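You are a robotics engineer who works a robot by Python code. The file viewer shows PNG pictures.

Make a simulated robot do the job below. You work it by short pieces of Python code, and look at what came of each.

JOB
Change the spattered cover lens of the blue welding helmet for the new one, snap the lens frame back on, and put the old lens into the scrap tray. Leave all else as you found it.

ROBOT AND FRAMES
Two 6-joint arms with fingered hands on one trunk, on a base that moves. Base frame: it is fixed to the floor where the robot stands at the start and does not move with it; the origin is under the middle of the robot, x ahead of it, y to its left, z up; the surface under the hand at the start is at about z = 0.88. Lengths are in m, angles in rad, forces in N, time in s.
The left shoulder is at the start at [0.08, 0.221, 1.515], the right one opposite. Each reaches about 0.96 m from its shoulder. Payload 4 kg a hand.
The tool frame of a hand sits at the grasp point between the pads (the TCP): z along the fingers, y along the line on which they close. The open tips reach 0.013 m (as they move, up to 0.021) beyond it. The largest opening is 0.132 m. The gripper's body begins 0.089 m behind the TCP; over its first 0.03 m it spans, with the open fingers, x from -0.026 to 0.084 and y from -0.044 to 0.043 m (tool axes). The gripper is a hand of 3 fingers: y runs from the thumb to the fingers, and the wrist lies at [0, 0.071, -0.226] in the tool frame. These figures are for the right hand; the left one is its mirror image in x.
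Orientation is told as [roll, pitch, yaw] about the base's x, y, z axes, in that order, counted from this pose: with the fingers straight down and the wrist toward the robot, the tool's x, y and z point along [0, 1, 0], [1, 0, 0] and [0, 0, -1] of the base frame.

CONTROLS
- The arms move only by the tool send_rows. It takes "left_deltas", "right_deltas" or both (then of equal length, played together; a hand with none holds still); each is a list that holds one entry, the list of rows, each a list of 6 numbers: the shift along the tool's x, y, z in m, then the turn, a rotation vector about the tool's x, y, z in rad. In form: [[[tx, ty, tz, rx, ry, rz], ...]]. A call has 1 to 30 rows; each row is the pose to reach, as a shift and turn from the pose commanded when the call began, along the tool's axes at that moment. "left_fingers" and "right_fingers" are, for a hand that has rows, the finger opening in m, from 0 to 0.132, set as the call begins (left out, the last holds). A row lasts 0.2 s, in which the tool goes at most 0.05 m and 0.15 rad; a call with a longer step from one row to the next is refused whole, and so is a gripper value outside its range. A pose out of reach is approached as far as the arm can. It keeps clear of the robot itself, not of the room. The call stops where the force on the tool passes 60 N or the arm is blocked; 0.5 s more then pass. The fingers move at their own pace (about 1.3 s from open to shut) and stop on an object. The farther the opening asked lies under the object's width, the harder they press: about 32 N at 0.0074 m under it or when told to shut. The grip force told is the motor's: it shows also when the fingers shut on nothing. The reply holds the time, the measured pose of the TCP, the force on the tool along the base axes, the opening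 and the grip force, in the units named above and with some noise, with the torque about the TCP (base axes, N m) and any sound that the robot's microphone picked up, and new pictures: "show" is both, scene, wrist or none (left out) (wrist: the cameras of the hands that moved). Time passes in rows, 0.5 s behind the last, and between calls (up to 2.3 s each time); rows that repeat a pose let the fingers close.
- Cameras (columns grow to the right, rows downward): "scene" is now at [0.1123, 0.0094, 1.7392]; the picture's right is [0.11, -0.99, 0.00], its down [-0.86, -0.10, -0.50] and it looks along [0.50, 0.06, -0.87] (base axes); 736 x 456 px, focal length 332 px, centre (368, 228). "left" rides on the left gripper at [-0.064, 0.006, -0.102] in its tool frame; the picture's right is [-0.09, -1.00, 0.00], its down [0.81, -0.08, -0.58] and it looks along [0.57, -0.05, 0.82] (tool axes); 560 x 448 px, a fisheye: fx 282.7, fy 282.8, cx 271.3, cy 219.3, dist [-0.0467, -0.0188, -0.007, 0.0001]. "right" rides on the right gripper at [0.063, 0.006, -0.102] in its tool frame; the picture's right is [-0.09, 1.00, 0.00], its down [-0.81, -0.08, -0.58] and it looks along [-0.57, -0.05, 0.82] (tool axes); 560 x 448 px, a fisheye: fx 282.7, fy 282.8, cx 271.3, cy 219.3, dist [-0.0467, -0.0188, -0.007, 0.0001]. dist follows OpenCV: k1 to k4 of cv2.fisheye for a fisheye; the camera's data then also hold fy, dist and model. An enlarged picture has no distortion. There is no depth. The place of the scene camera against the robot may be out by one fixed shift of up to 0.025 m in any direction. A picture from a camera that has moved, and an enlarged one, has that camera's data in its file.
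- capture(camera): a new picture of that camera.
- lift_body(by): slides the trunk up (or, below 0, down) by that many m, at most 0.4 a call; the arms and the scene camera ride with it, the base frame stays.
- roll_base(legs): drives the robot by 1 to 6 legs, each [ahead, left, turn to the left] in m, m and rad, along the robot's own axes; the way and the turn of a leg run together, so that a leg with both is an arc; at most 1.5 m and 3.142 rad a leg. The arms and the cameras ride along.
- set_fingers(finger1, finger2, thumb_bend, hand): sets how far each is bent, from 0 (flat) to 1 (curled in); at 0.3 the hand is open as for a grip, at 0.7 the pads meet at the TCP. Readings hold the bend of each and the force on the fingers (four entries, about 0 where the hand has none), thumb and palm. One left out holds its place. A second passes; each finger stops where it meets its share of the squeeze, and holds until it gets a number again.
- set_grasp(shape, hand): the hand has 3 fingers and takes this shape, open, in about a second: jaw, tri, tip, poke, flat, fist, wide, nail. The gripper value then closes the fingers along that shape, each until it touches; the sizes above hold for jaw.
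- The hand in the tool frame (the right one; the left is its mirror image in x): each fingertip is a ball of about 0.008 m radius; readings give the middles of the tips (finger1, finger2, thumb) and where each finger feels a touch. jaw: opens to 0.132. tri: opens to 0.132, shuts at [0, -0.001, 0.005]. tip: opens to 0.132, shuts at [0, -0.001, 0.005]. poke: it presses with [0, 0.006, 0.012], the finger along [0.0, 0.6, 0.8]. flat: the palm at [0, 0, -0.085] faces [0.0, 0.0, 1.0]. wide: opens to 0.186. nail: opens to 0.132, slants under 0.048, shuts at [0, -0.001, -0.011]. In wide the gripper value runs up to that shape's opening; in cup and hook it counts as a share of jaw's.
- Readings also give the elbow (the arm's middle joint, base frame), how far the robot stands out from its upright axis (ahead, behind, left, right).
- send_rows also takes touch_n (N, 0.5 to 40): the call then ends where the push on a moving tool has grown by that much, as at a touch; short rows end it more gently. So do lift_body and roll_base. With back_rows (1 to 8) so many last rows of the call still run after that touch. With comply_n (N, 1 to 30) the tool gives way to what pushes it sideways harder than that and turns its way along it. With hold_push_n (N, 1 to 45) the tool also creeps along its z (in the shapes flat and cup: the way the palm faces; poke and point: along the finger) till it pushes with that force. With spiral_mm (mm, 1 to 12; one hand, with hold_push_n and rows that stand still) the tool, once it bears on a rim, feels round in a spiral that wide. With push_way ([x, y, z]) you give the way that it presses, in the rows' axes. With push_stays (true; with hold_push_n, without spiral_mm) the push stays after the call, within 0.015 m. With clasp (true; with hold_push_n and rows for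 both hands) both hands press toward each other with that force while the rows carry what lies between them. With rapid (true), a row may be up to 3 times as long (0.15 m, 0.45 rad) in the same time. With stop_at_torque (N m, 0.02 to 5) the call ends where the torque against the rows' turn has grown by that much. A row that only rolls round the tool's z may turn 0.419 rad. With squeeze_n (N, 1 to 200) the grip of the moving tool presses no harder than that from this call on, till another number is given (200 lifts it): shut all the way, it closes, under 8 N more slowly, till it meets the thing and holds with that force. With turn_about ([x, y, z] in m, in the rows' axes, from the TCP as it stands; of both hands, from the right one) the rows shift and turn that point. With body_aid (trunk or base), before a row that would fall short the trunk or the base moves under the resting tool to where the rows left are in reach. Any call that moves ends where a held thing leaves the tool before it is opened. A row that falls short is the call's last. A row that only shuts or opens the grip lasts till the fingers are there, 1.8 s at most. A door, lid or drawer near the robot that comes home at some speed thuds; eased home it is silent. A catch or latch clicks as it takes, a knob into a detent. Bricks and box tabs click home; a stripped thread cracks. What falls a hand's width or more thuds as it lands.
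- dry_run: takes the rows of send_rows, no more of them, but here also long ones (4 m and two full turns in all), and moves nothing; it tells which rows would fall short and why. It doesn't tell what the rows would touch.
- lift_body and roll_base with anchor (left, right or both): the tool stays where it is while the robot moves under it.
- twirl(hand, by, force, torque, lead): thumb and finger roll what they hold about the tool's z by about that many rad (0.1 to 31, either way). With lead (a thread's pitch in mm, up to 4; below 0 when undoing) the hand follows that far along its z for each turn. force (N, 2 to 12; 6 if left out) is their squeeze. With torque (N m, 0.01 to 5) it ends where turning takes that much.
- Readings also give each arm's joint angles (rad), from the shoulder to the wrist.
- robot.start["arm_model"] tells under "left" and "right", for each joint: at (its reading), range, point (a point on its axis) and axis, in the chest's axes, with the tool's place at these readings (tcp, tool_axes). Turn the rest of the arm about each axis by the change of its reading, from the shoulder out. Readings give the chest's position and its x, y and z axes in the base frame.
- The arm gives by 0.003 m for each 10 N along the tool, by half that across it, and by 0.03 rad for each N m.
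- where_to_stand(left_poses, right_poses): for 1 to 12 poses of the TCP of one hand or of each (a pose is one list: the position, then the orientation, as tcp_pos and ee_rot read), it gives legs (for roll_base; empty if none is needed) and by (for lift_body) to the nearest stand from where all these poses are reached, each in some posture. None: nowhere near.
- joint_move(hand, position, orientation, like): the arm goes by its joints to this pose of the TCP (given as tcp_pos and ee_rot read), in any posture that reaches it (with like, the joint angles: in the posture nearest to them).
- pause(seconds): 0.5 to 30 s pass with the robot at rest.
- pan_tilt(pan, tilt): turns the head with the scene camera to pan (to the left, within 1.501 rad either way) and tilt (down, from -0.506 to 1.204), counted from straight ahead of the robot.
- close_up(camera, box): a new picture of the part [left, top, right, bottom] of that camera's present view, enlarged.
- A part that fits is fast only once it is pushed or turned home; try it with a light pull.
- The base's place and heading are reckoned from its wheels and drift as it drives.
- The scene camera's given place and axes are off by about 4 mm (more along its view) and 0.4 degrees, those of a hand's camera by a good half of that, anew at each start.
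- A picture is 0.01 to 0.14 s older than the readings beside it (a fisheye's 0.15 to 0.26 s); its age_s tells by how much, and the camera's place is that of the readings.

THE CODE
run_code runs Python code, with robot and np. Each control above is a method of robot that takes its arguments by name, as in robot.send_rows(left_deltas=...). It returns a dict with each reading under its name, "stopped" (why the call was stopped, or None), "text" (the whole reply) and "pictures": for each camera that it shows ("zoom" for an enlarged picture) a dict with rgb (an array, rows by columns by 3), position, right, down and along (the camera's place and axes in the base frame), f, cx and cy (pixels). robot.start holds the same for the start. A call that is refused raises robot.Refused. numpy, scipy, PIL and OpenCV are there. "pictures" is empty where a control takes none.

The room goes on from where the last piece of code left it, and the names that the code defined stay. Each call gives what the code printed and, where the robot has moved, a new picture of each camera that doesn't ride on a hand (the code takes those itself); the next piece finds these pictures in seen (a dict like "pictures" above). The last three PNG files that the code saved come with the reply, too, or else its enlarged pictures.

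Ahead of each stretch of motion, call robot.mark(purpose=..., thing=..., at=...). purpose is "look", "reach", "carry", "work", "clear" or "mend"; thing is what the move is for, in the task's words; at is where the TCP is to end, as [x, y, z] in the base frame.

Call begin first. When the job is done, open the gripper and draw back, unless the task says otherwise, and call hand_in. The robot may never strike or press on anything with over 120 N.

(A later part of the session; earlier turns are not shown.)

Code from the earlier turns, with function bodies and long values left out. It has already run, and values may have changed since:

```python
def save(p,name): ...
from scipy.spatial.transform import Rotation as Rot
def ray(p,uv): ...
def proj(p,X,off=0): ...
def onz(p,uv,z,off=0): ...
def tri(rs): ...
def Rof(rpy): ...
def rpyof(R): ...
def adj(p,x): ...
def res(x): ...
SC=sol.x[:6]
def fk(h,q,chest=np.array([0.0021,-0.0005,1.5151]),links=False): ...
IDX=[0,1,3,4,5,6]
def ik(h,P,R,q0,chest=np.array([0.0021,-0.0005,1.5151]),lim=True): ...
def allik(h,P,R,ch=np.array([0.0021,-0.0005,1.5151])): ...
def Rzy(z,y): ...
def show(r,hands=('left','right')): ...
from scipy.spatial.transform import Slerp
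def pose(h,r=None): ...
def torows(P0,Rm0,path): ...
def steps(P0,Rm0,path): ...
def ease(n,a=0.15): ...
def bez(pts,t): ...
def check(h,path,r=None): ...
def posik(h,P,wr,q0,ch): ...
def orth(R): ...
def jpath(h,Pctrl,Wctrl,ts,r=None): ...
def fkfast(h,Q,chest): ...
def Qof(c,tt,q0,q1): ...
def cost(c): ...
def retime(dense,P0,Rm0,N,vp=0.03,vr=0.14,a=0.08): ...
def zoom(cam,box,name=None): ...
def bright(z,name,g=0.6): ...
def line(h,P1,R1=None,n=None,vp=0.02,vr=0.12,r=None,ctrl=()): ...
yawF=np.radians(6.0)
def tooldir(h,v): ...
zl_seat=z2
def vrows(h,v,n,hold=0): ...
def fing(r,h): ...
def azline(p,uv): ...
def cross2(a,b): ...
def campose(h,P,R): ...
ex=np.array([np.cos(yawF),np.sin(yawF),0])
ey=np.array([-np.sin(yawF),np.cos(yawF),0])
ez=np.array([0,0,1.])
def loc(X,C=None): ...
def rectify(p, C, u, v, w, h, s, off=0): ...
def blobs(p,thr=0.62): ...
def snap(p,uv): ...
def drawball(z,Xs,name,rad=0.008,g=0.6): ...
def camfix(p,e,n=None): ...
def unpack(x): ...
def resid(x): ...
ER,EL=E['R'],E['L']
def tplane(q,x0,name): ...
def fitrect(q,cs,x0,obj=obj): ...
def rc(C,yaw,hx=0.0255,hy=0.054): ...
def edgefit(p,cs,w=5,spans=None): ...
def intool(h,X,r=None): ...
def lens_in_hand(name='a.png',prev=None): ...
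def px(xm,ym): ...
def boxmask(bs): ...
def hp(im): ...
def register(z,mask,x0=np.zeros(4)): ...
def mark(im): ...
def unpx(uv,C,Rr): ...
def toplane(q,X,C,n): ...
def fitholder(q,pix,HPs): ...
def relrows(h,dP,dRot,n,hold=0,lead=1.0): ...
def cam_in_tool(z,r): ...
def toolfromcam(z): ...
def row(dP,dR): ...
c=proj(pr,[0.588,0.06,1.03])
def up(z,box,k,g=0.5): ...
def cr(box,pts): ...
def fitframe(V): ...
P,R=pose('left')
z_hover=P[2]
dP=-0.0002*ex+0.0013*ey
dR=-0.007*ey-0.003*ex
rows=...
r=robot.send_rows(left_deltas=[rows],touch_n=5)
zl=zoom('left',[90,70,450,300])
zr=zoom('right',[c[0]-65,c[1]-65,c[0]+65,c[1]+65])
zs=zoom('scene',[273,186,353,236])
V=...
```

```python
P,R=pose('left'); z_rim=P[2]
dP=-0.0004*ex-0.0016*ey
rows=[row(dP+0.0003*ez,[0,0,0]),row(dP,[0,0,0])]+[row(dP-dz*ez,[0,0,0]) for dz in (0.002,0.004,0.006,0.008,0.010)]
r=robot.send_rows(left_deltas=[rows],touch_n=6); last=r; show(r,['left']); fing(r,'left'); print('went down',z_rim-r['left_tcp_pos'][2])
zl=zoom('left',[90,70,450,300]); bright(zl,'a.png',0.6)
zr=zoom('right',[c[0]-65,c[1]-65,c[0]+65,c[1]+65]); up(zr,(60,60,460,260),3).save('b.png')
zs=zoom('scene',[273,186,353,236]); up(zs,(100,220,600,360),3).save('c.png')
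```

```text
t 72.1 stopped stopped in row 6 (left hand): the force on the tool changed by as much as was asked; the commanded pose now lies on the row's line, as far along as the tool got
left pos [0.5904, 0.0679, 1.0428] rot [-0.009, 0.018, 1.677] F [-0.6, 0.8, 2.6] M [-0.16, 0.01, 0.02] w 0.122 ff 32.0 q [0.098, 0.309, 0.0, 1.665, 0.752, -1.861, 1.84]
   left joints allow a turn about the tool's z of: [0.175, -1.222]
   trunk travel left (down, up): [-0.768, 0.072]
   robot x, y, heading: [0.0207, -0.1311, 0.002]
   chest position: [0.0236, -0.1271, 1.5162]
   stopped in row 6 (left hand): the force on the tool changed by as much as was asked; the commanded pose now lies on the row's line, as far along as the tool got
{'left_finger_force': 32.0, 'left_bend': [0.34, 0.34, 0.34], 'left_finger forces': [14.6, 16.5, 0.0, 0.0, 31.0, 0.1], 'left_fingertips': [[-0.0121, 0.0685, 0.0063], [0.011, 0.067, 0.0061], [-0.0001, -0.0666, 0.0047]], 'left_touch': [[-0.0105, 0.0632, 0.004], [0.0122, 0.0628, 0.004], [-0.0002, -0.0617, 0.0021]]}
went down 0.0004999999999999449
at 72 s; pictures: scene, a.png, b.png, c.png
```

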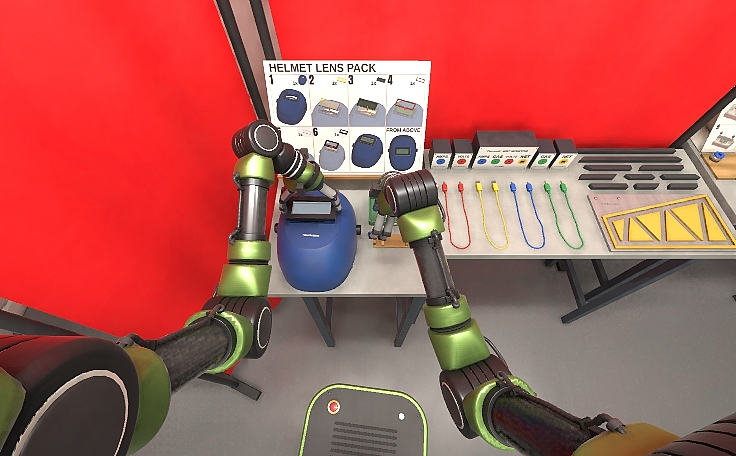

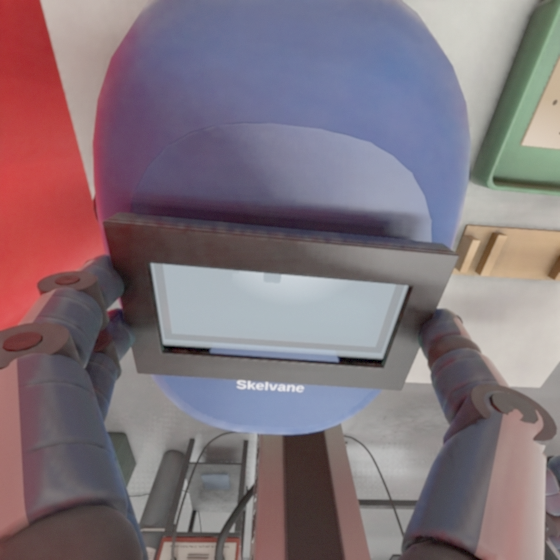

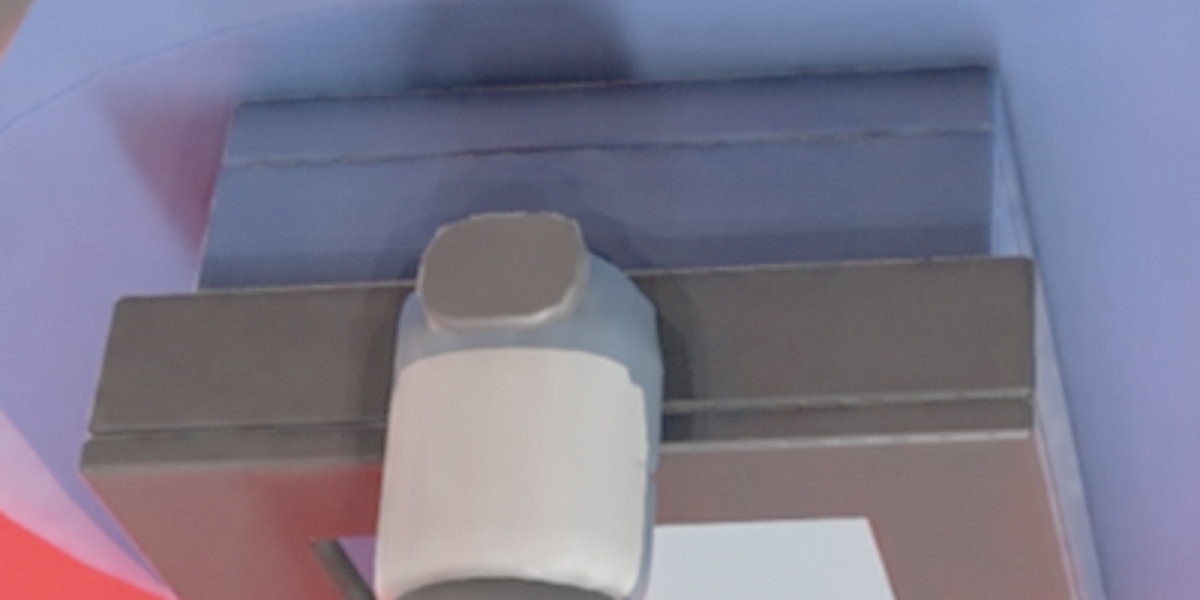

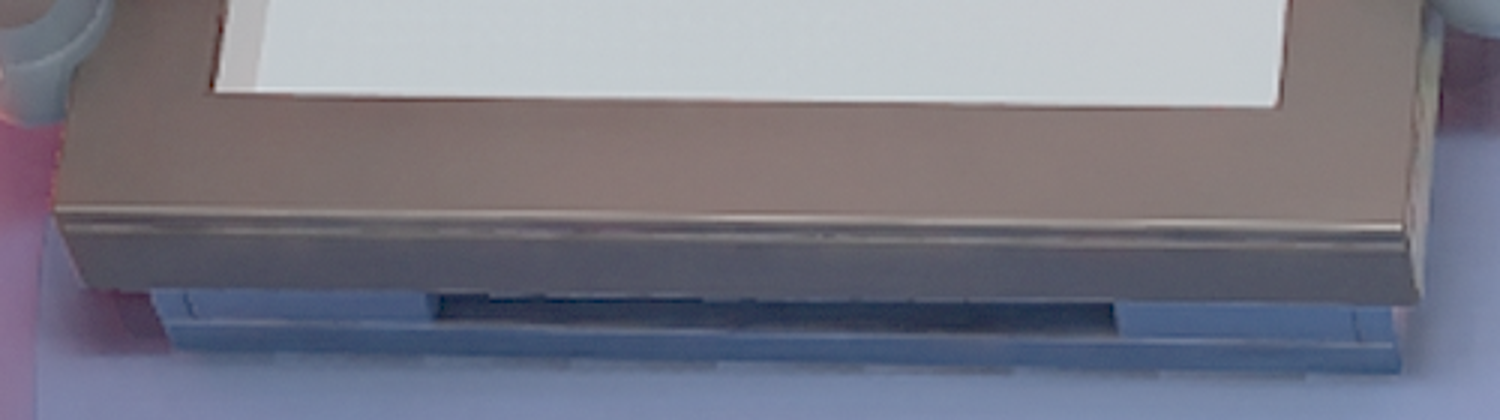

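```python
V=[(camfix(zr,ER),[('hb',1,-1),('hb',-1,-1),('hf',1,-1),('hf',-1,-1),('fb',1,-1),('fb',-1,-1),('ft',1,-1),('ft',-1,-1)],
    cr((60,60),[(236,104),(992,65),(224,166),(992,128),(117,298),(1033,256),(79,470),(1031,438)])),
   (adj(zs,SC),[('hb',-1,1),('hb',-1,-1),('hf',-1,1),('hf',-1,-1),('nf',-1,1),('nf',-1,-1),('ft',-1,1),('ft',-1,-1),('fb',-1,1),('fb',-1,-1)],
    cr((100,220),[(174,348),(1402,373),(167,323),(1397,344),(439,326),(1117,337),(52,208),(1405,229),(86,287),(1417,305)]))]
xf=fitframe(V)
up(zl,(90,200,470,400),3).save('a.png')
z_=zoom('left',[130,205,250,265]); bright(z_,'b.png',0.45)
z_=zoom('left',[300,215,400,275]); bright(z_,'c.png',0.45)
```

```text
pose [ 0.0006  0.0008  0.0122 -0.0097  0.003  -0.0007] sd [0.0003 0.0002 0.001  0.0105 0.0048 0.0065]
dims [ 0.0291  0.0577 -0.0186 -0.0132  0.0331  0.0616  0.0134] cost 12.053074091265643
bottom corners mm [[ 33.5849 -60.9414  -0.6608]
 [-32.5778 -60.8962  -0.4653]
 [-32.497   62.286   -1.6587]
 [ 33.6657  62.2407  -1.8541]]
at 72 s; pictures: a.png, b.png, c.png
```

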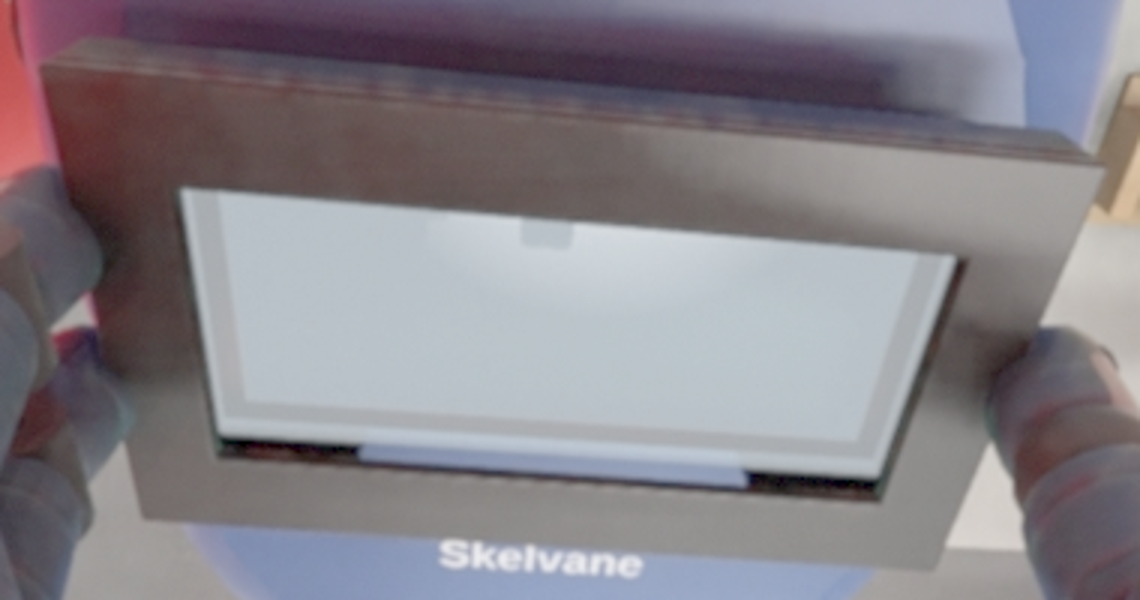

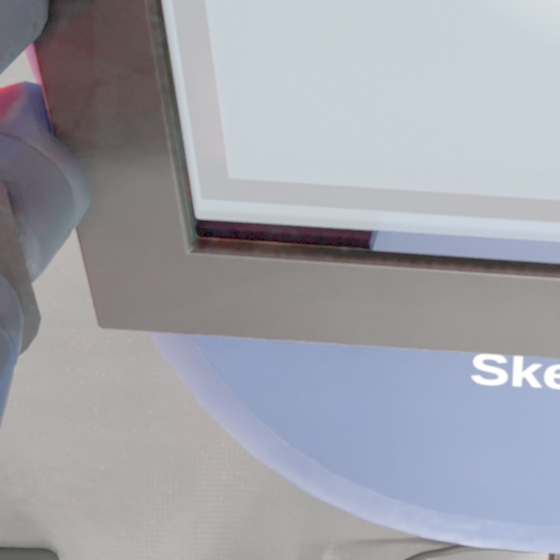

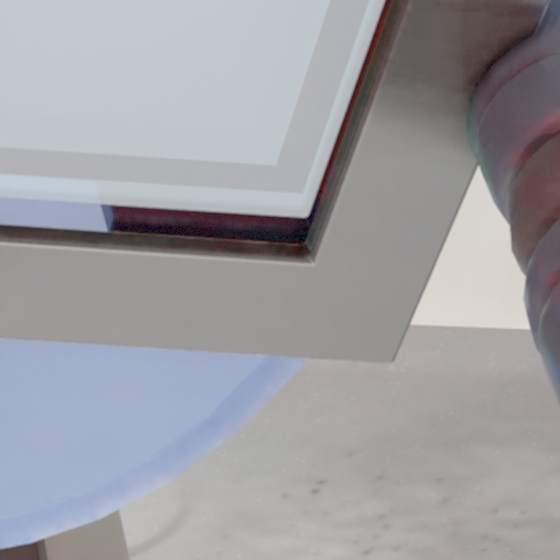

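```python
P,R=pose('left')
dP=-0.0003*ex-0.0016*ey
rows=[row(0.001*ez,-0.012*ex),row(dP+0.001*ez,-0.012*ex),row(dP+0.001*ez,-0.012*ex),row(dP-0.001*ez,-0.003*ex)]+[row(dP-dz*ez,0.003*ex) for dz in (0.003,0.005,0.007,0.009)]
r=robot.send_rows(left_deltas=[rows],touch_n=7); last=r; show(r,['left']); fing(r,'left'); print('went down',z_rim-r['left_tcp_pos'][2])
zl=zoom('left',[90,70,450,300]); bright(zl,'a.png',0.6)
zr=zoom('right',[c[0]-65,c[1]-65,c[0]+65,c[1]+65]); up(zr,(60,60,460,260),3).save('b.png')
zs=zoom('scene',[273,186,353,236]); up(zs,(100,220,600,360),3).save('c.png')
```

```text
t 74.3 stopped None
left pos [0.5886, 0.067, 1.034] rot [-0.012, 0.003, 1.676] F [0.8, -0.3, 1.1] M [-0.04, -0.04, 0.03] w 0.122 ff 32.3 q [0.091, 0.298, 0.0, 1.655, 0.733, -1.843, 1.824]
   left joints allow a turn about the tool's z of: [0.175, -1.222]
   trunk travel left (down, up): [-0.768, 0.072]
   robot x, y, heading: [0.0207, -0.1311, 0.002]
   chest position: [0.0237, -0.1272, 1.5163]
{'left_finger_force': 32.3, 'left_bend': [0.34, 0.34, 0.34], 'left_finger forces': [14.2, 16.3, 0.0, 0.0, 30.6, 0.1], 'left_fingertips': [[-0.0121, 0.0685, 0.0063], [0.011, 0.067, 0.0061], [-0.0001, -0.0666, 0.0047]], 'left_touch': [[-0.0101, 0.0625, 0.004], [0.0126, 0.0636, 0.0037], [0.0002, -0.0612, 0.0034]]}
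went down 0.009299999999999864
at 74 s; pictures: scene, a.png, b.png, c.png
```

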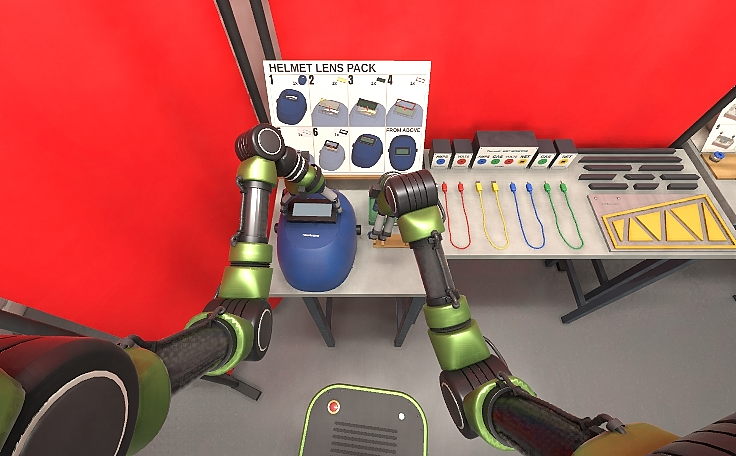

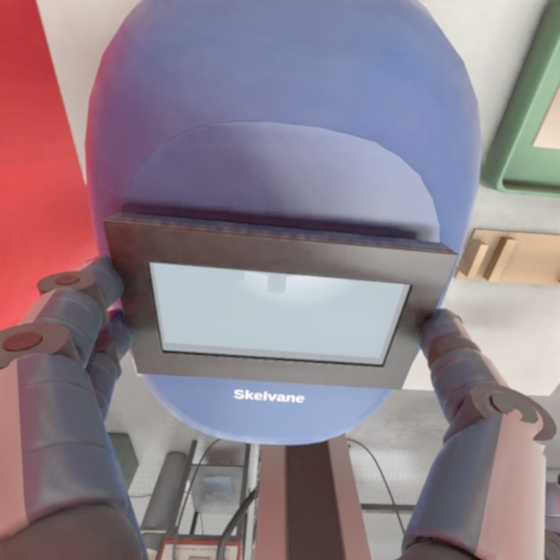

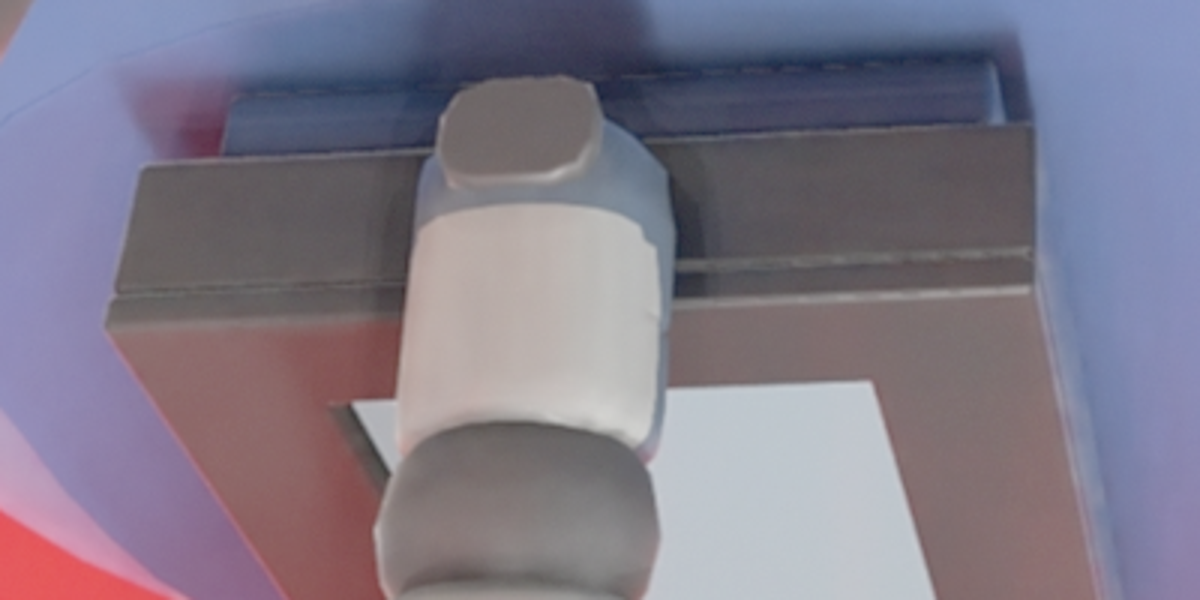

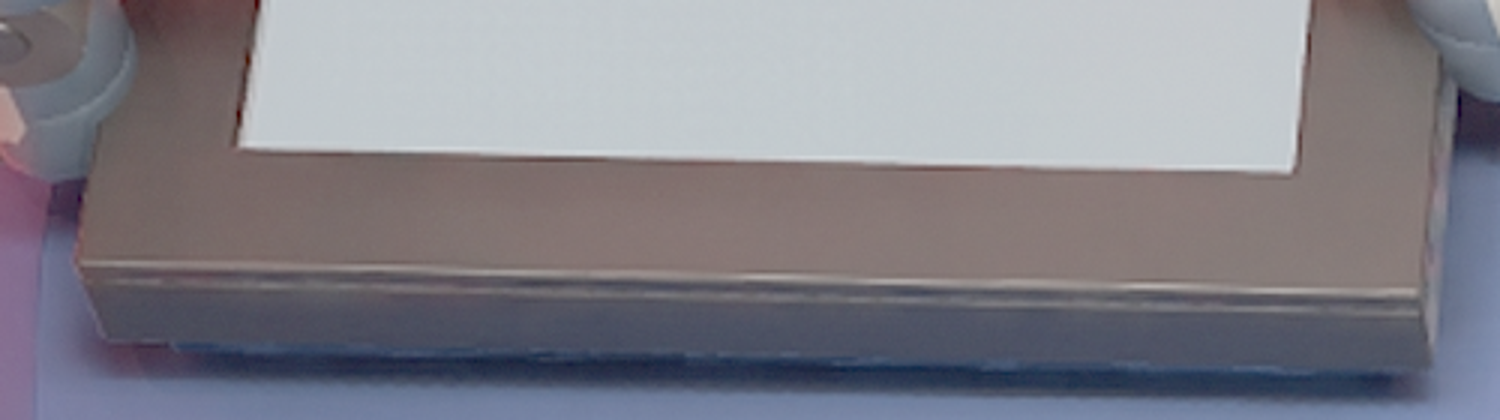

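```python
z_pre=last['left_tcp_pos'][2]
r=robot.send_rows(left_deltas=[vrows('left',[0,0,-0.009],5)],touch_n=26); last=r; show(r,['left']); fing(r,'left'); print('went down',z_pre-r['left_tcp_pos'][2])
zl=zoom('left',[90,70,450,300]); bright(zl,'a.png',0.6)
zr=zoom('right',[c[0]-65,c[1]-65,c[0]+65,c[1]+65]); up(zr,(60,60,460,260),3).save('b.png')
zs=zoom('scene',[273,186,353,236]); up(zs,(100,220,600,360),3).save('c.png')
```

```text
t 75.6 stopped None
left pos [0.588, 0.0675, 1.0313] rot [-0.015, 0.005, 1.676] F [-0.9, 1.0, 14.1] M [-0.07, -0.01, 0.04] w 0.122 ff 32.1 q [0.089, 0.3, 0.0, 1.642, 0.733, -1.833, 1.815]
   left joints allow a turn about the tool's z of: [0.175, -1.222]
   trunk travel left (down, up): [-0.768, 0.072]
   robot x, y, heading: [0.0207, -0.1311, 0.002]
   chest position: [0.0194, -0.1265, 1.5149]
   heard: snap
{'left_finger_force': 32.1, 'left_bend': [0.33, 0.34, 0.34], 'left_finger forces': [14.4, 16.1, 0.1, 0.0, 30.3, 0.0], 'left_fingertips': [[-0.0121, 0.0685, 0.0063], [0.0124, 0.0668, 0.0062], [-0.0001, -0.0666, 0.0047]], 'left_touch': [[-0.0111, 0.0628, 0.0026], [0.0117, 0.0632, 0.0032], [-0.0005, -0.0612, 0.0009]]}
went down 0.0026999999999999247
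at 76 s; pictures: scene, a.png, b.png, c.png
```

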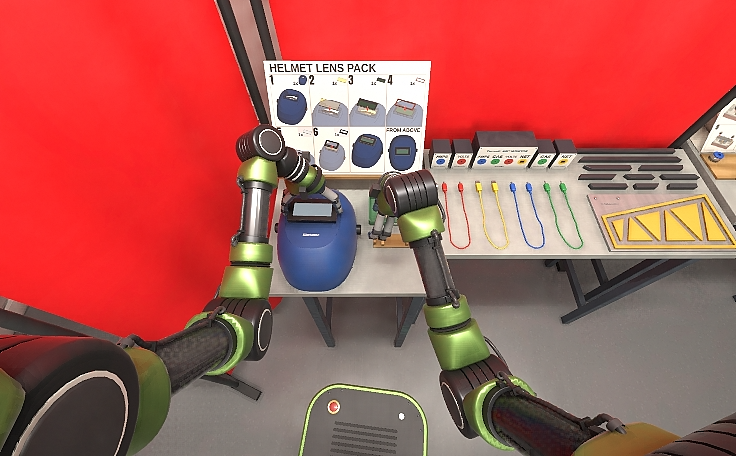

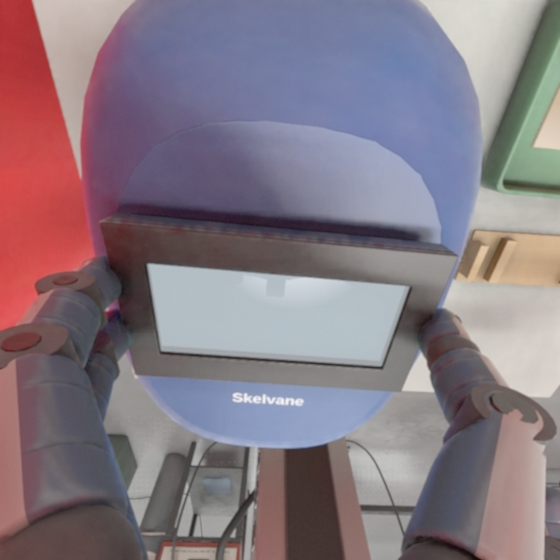

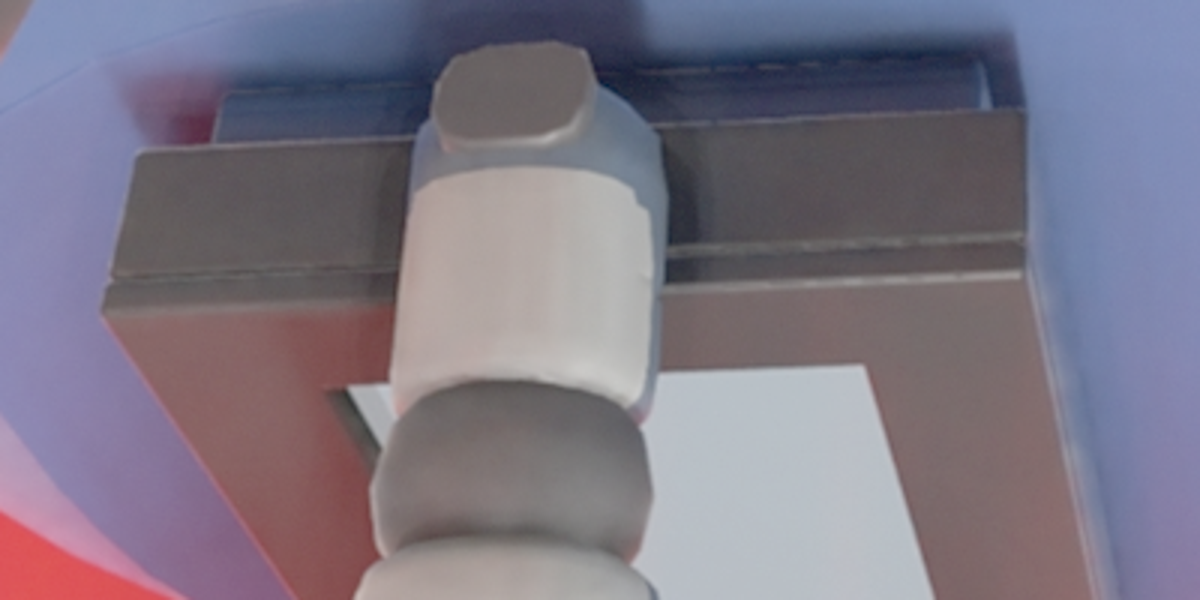

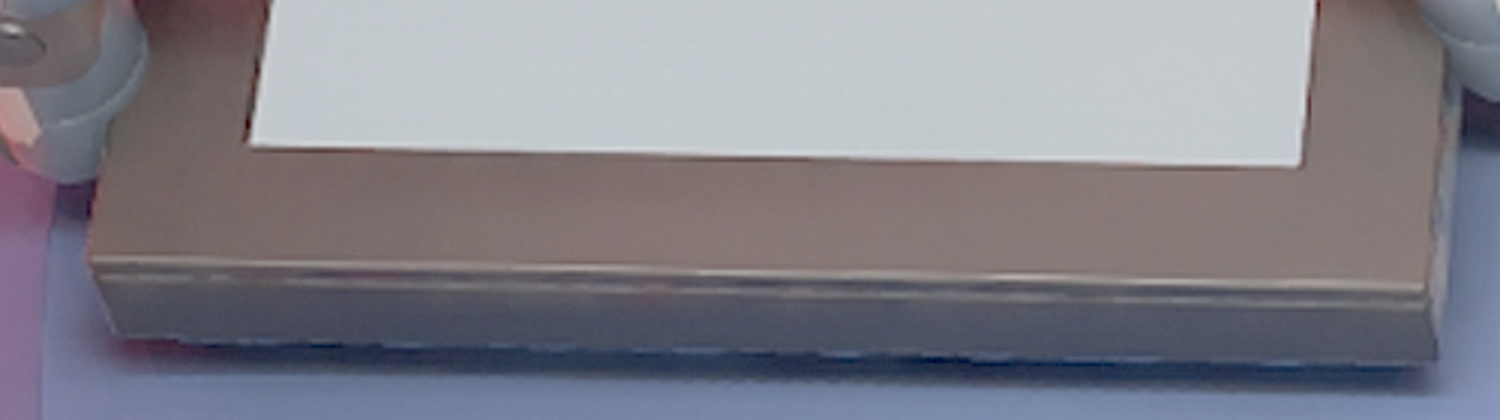

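```python
r=robot.send_rows(left_deltas=[vrows('left',[0,0,0.0088],4,hold=2)]); last=r; show(r,['left']); fing(r,'left')
zl=zoom('left',[90,70,450,300]); bright(zl,'a.png',0.6)
zr=zoom('right',[c[0]-65,c[1]-65,c[0]+65,c[1]+65]); up(zr,(60,60,460,260),3).save('b.png')
bright(zl_seat,'c.png',0.6)
```

```text
t 76.9 stopped None
left pos [0.5883, 0.0662, 1.0326] rot [-0.011, 0.008, 1.676] F [0.0, -0.5, 0.9] M [-0.2, -0.02, 0.02] w 0.1217 ff 31.8 q [0.091, 0.3, 0.0, 1.651, 0.737, -1.84, 1.822]
   left joints allow a turn about the tool's z of: [0.175, -1.222]
   trunk travel left (down, up): [-0.768, 0.072]
   robot x, y, heading: [0.0207, -0.1311, 0.002]
   chest position: [0.0238, -0.1273, 1.5154]
{'left_finger_force': 31.8, 'left_bend': [0.34, 0.34, 0.34], 'left_finger forces': [13.9, 16.5, 0.0, 0.0, 30.5, 0.0], 'left_fingertips': [[-0.0121, 0.0685, 0.0063], [0.0124, 0.0668, 0.0062], [-0.0001, -0.0666, 0.0047]], 'left_touch': [[-0.011, 0.063, 0.0037], [0.012, 0.063, 0.0041], [-0.0006, -0.0609, 0.0025]]}
at 77 s; pictures: scene, a.png, b.png, c.png
```

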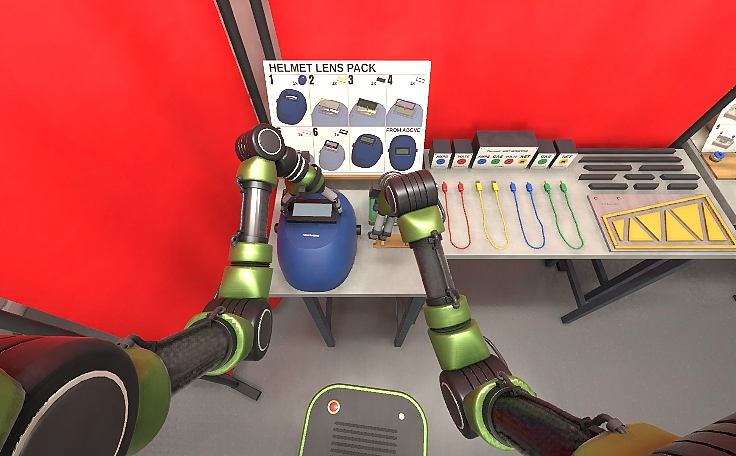

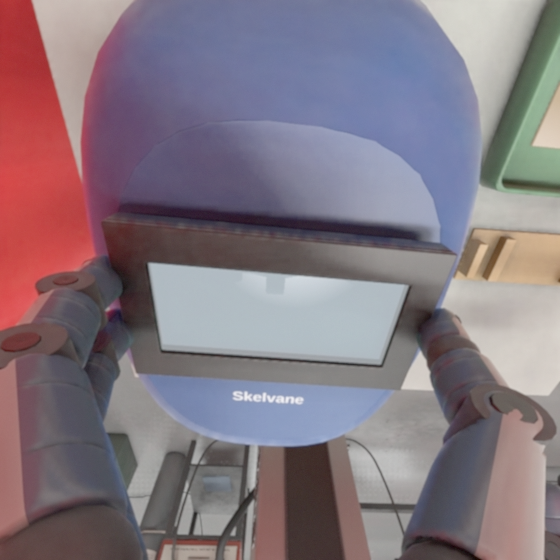

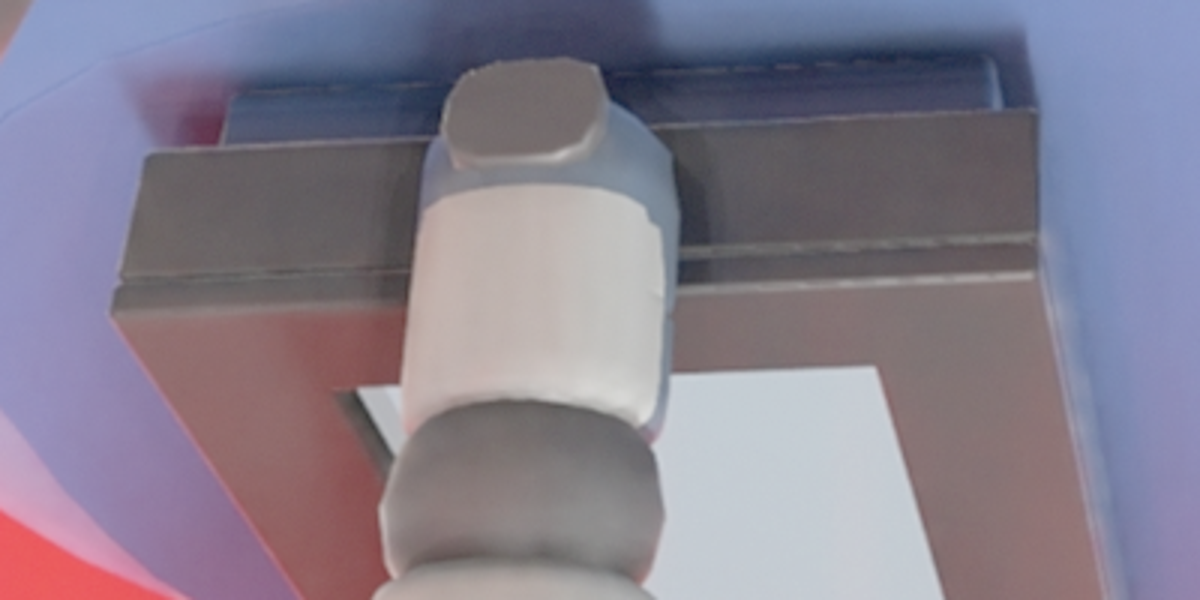

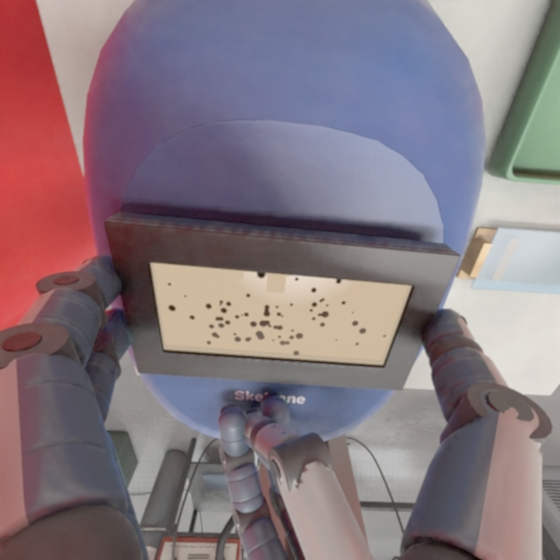

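```python
r=robot.send_rows(left_deltas=[vrows('left',[0,0,0.003],2,hold=2)]); last=r; show(r,['left']); fing(r,'left')
zr=zoom('right',[c[0]-65,c[1]-65,c[0]+65,c[1]+65]); up(zr,(60,60,460,260),3).save('b.png')
zs=zoom('scene',[273,186,353,236]); up(zs,(100,220,600,360),3).save('c.png')
```

```text
t 77.8 stopped None
left pos [0.5873, 0.068, 1.0356] rot [-0.01, 0.005, 1.675] F [-0.3, 0.0, -5.0] M [-0.04, 0.02, 0.02] w 0.1217 ff 32.1 q [0.091, 0.298, 0.0, 1.66, 0.735, -1.847, 1.827]
   left joints allow a turn about the tool's z of: [0.175, -1.222]
   trunk travel left (down, up): [-0.768, 0.072]
   robot x, y, heading: [0.0207, -0.1311, 0.002]
   chest position: [0.024, -0.1246, 1.516]
{'left_finger_force': 32.1, 'left_bend': [0.34, 0.34, 0.34], 'left_finger forces': [13.9, 16.7, 0.1, 0.0, 30.2, 0.1], 'left_fingertips': [[-0.0121, 0.0685, 0.0063], [0.0124, 0.0668, 0.0062], [-0.0001, -0.0666, 0.0047]], 'left_touch': [[-0.0107, 0.0637, 0.0042], [0.0117, 0.0629, 0.0041], [0.0005, -0.0606, 0.0027]]}
at 78 s; pictures: scene, b.png, c.png
```

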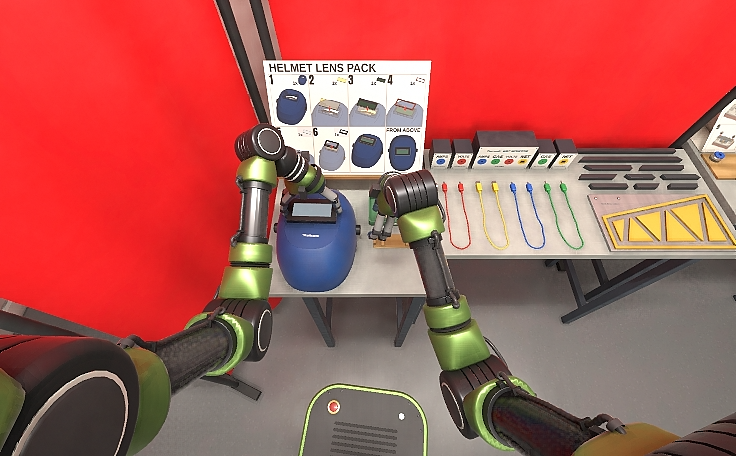

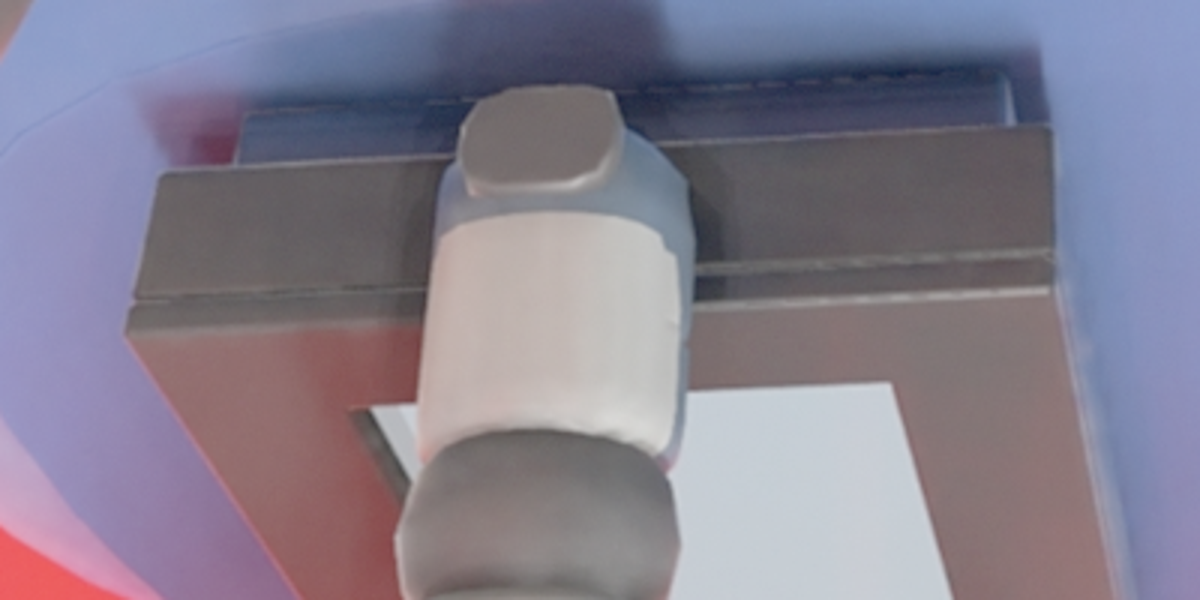

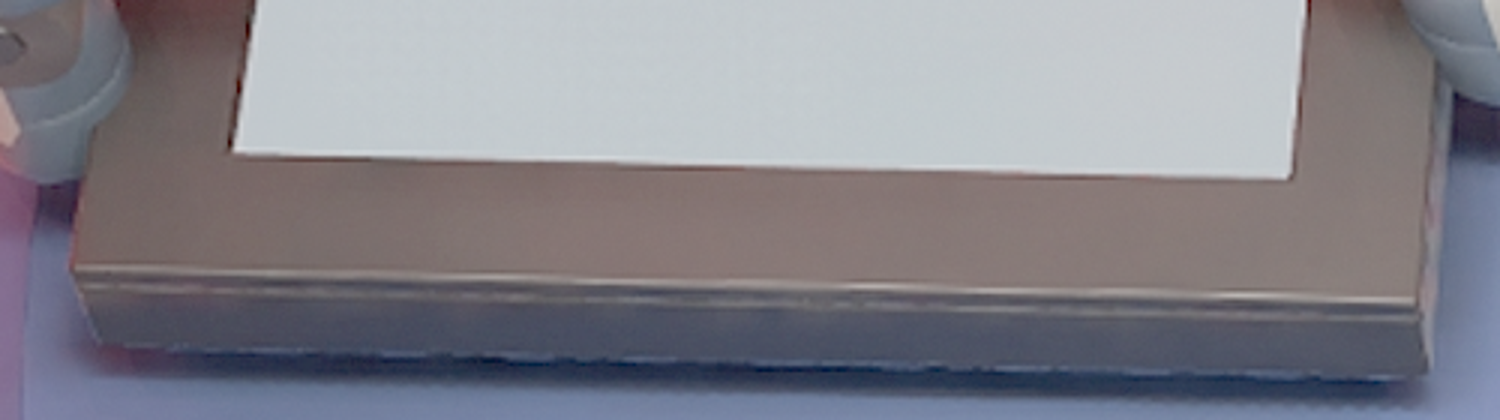

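```python
robot.mark(purpose='clear',thing='lens frame',at=[0.50,0.19,1.11])
r=robot.send_rows(left_deltas=[vrows('left',[0,0,-0.0026],1)]); last=r; show(r,['left'])
n=11
P0,Rm0=pose('left'); PLe=np.array([0.50,0.19,1.11]); RLe=Rot.from_rotvec([0,-np.radians(14),0]).as_matrix()@Rof([0,0,yawF+np.pi/2+np.radians(15)]); sl=Slerp([0,1],Rot.from_matrix([Rm0,RLe]))
tl=np.r_[0,ease(n-1,0.2)]
pathL=[(bez([P0,P0+[0,0,0.055],P0+[-0.01,0.02,0.065],PLe],t),sl(min(1,max(0,(t-0.2)/0.8))).as_matrix()) for t in tl]
P0r,Rm0r=pose('right'); PRe=np.array([0.49,-0.16,1.11])
pathR=[(bez([P0r,PRe],t),Rm0r) for t in ease(n,0.2)]
for (p,_),(qq,e) in zip(pathL,check('left',pathL)): print(np.round(p,3),np.round(qq[IDX],2),round(e,4))
rowsL=torows(P0,Rm0,pathL); rowsR=torows(P0r,Rm0r,pathR)
d=robot.dry_run(left_deltas=[rowsL],right_deltas=[rowsR]); print(d['text']); assert 'every row is in reach' in d['text']
r=robot.send_rows(left_deltas=[rowsL],right_deltas=[rowsR],left_fingers=0.132,right_fingers=0.132); last=r; show(r)
zs=zoom('scene',[273,186,353,236],'a.png'); zs2=zoom('scene',[255,170,445,305],'b.png')
pr=robot.capture(camera='right')['pictures']['right']; c2=proj(pr,[0.588,0.06,1.03]); zr=zoom('right',[c2[0]-50,c2[1]-50,c2[0]+50,c2[1]+50]); bright(zr,'c.png',0.65)
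```

```text
t 78.3 stopped None
left pos [0.5894, 0.067, 1.0328] rot [-0.011, 0.005, 1.675] F [-0.6, 0.2, -2.2] M [-0.14, 0.0, 0.0] w 0.1217 ff 32.1 q [0.089, 0.298, 0.0, 1.656, 0.735, -1.841, 1.826]
   left joints allow a turn about the tool's z of: [0.175, -1.222]
   trunk travel left (down, up): [-0.768, 0.072]
   robot x, y, heading: [0.0207, -0.1311, 0.002]
   chest position: [0.0239, -0.1245, 1.516]
[0.589 0.067 1.033] [ 0.09  0.3   1.64  0.73 -1.83  1.82] 0.0
[0.589 0.067 1.042] [ 0.09  0.31  1.66  0.74 -1.85  1.84] 0.0
[0.588 0.069 1.057] [ 0.09  0.32  1.69  0.75 -1.88  1.86] 0.0
[0.586 0.073 1.069] [ 0.1   0.3   1.74  0.75 -1.89  1.89] 0.0
[0.581 0.08  1.079] [ 0.12  0.28  1.81  0.76 -1.88  1.91] 0.0
[0.574 0.09  1.087] [ 0.15  0.25  1.87  0.76 -1.87  1.92] 0.0
[0.565 0.104 1.094] [ 0.19  0.22  1.94  0.77 -1.87  1.92] 0.0
[0.551 0.122 1.099] [ 0.24  0.18  2.    0.79 -1.87  1.92] 0.0
[0.534 0.145 1.104] [ 0.31  0.13  2.07  0.81 -1.88  1.89] 0.0
[0.513 0.174 1.108] [ 0.41  0.09  2.13  0.85 -1.9   1.86] 0.0
[0.5  0.19 1.11] [ 0.46  0.06  2.16  0.87 -1.92  1.83] 0.0
every row is in reach
left fingertips at the last pose, as now bent (base frame): [[0.488, 0.258, 1.102], [0.466, 0.249, 1.097], [0.524, 0.127, 1.112]]
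right fingertips at the last pose, as now bent (base frame): [[0.454, -0.174, 1.101], [0.452, -0.15, 1.107], [0.527, -0.155, 1.107]]
t 81.1 stopped None
left pos [0.4997, 0.1889, 1.1113] rot [-0.228, 0.089, 1.928] F [0.4, -0.7, 0.0] M [0.01, 0.02, 0.01] w 0.132 ff 0.1 q [0.466, 0.072, 0.0, 2.166, 0.876, -1.927, 1.841]
right pos [0.4895, -0.1596, 1.1092] rot [-0.253, 0.025, -3.043] F [-0.5, -0.7, 0.7] M [0.02, -0.01, 0.01] w 0.1317 ff 0.0 q [-0.37, 0.031, 0.0, 2.217, 0.005, -1.487, -2.777]
   left joints allow a turn about the tool's z of: [0.0, -1.222]
   right joints allow a turn about the tool's z of: [1.047, -0.175]
   trunk travel left (down, up): [-0.768, 0.072]
   robot x, y, heading: [0.0207, -0.1311, 0.002]
   chest position: [0.0227, -0.1272, 1.5147]
at 81 s; pictures: scene, a.png, b.png, c.png
```

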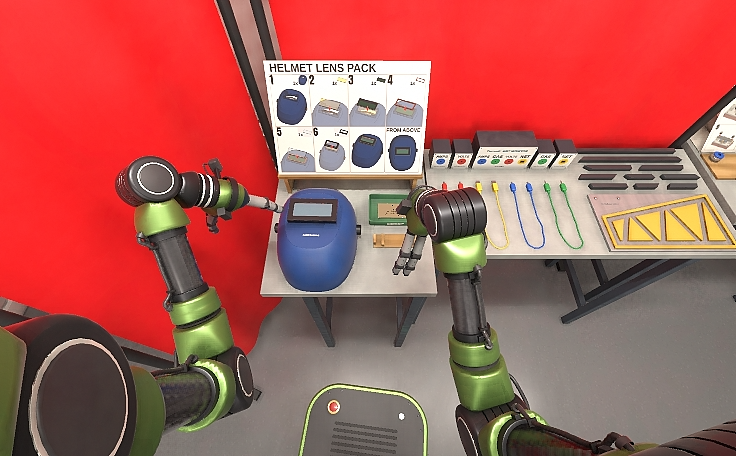

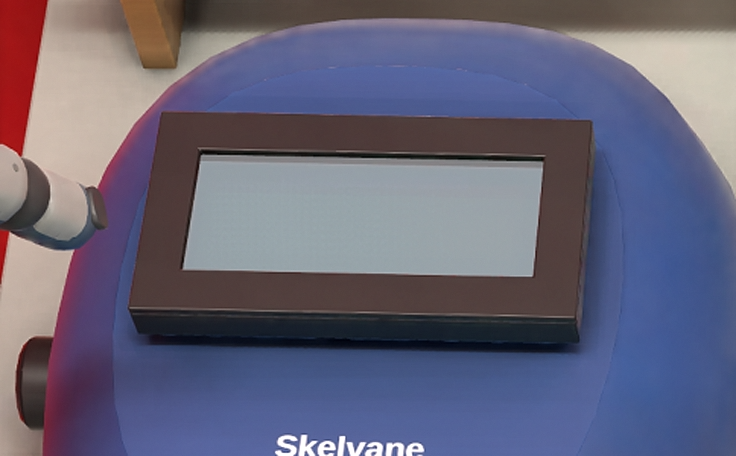

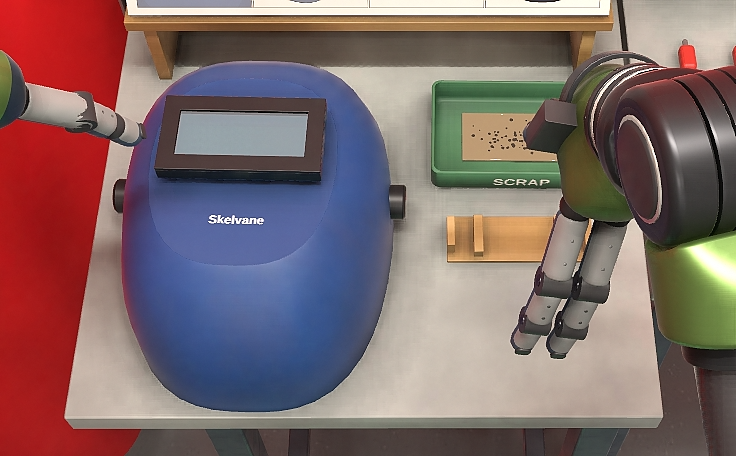

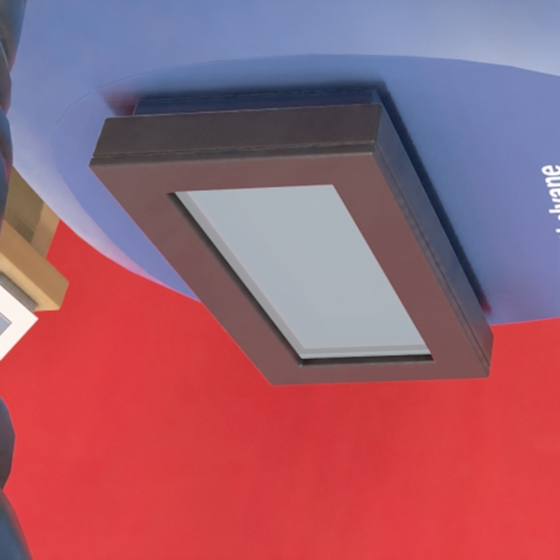

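Request:
hand_in()

```text
Handed in.
```

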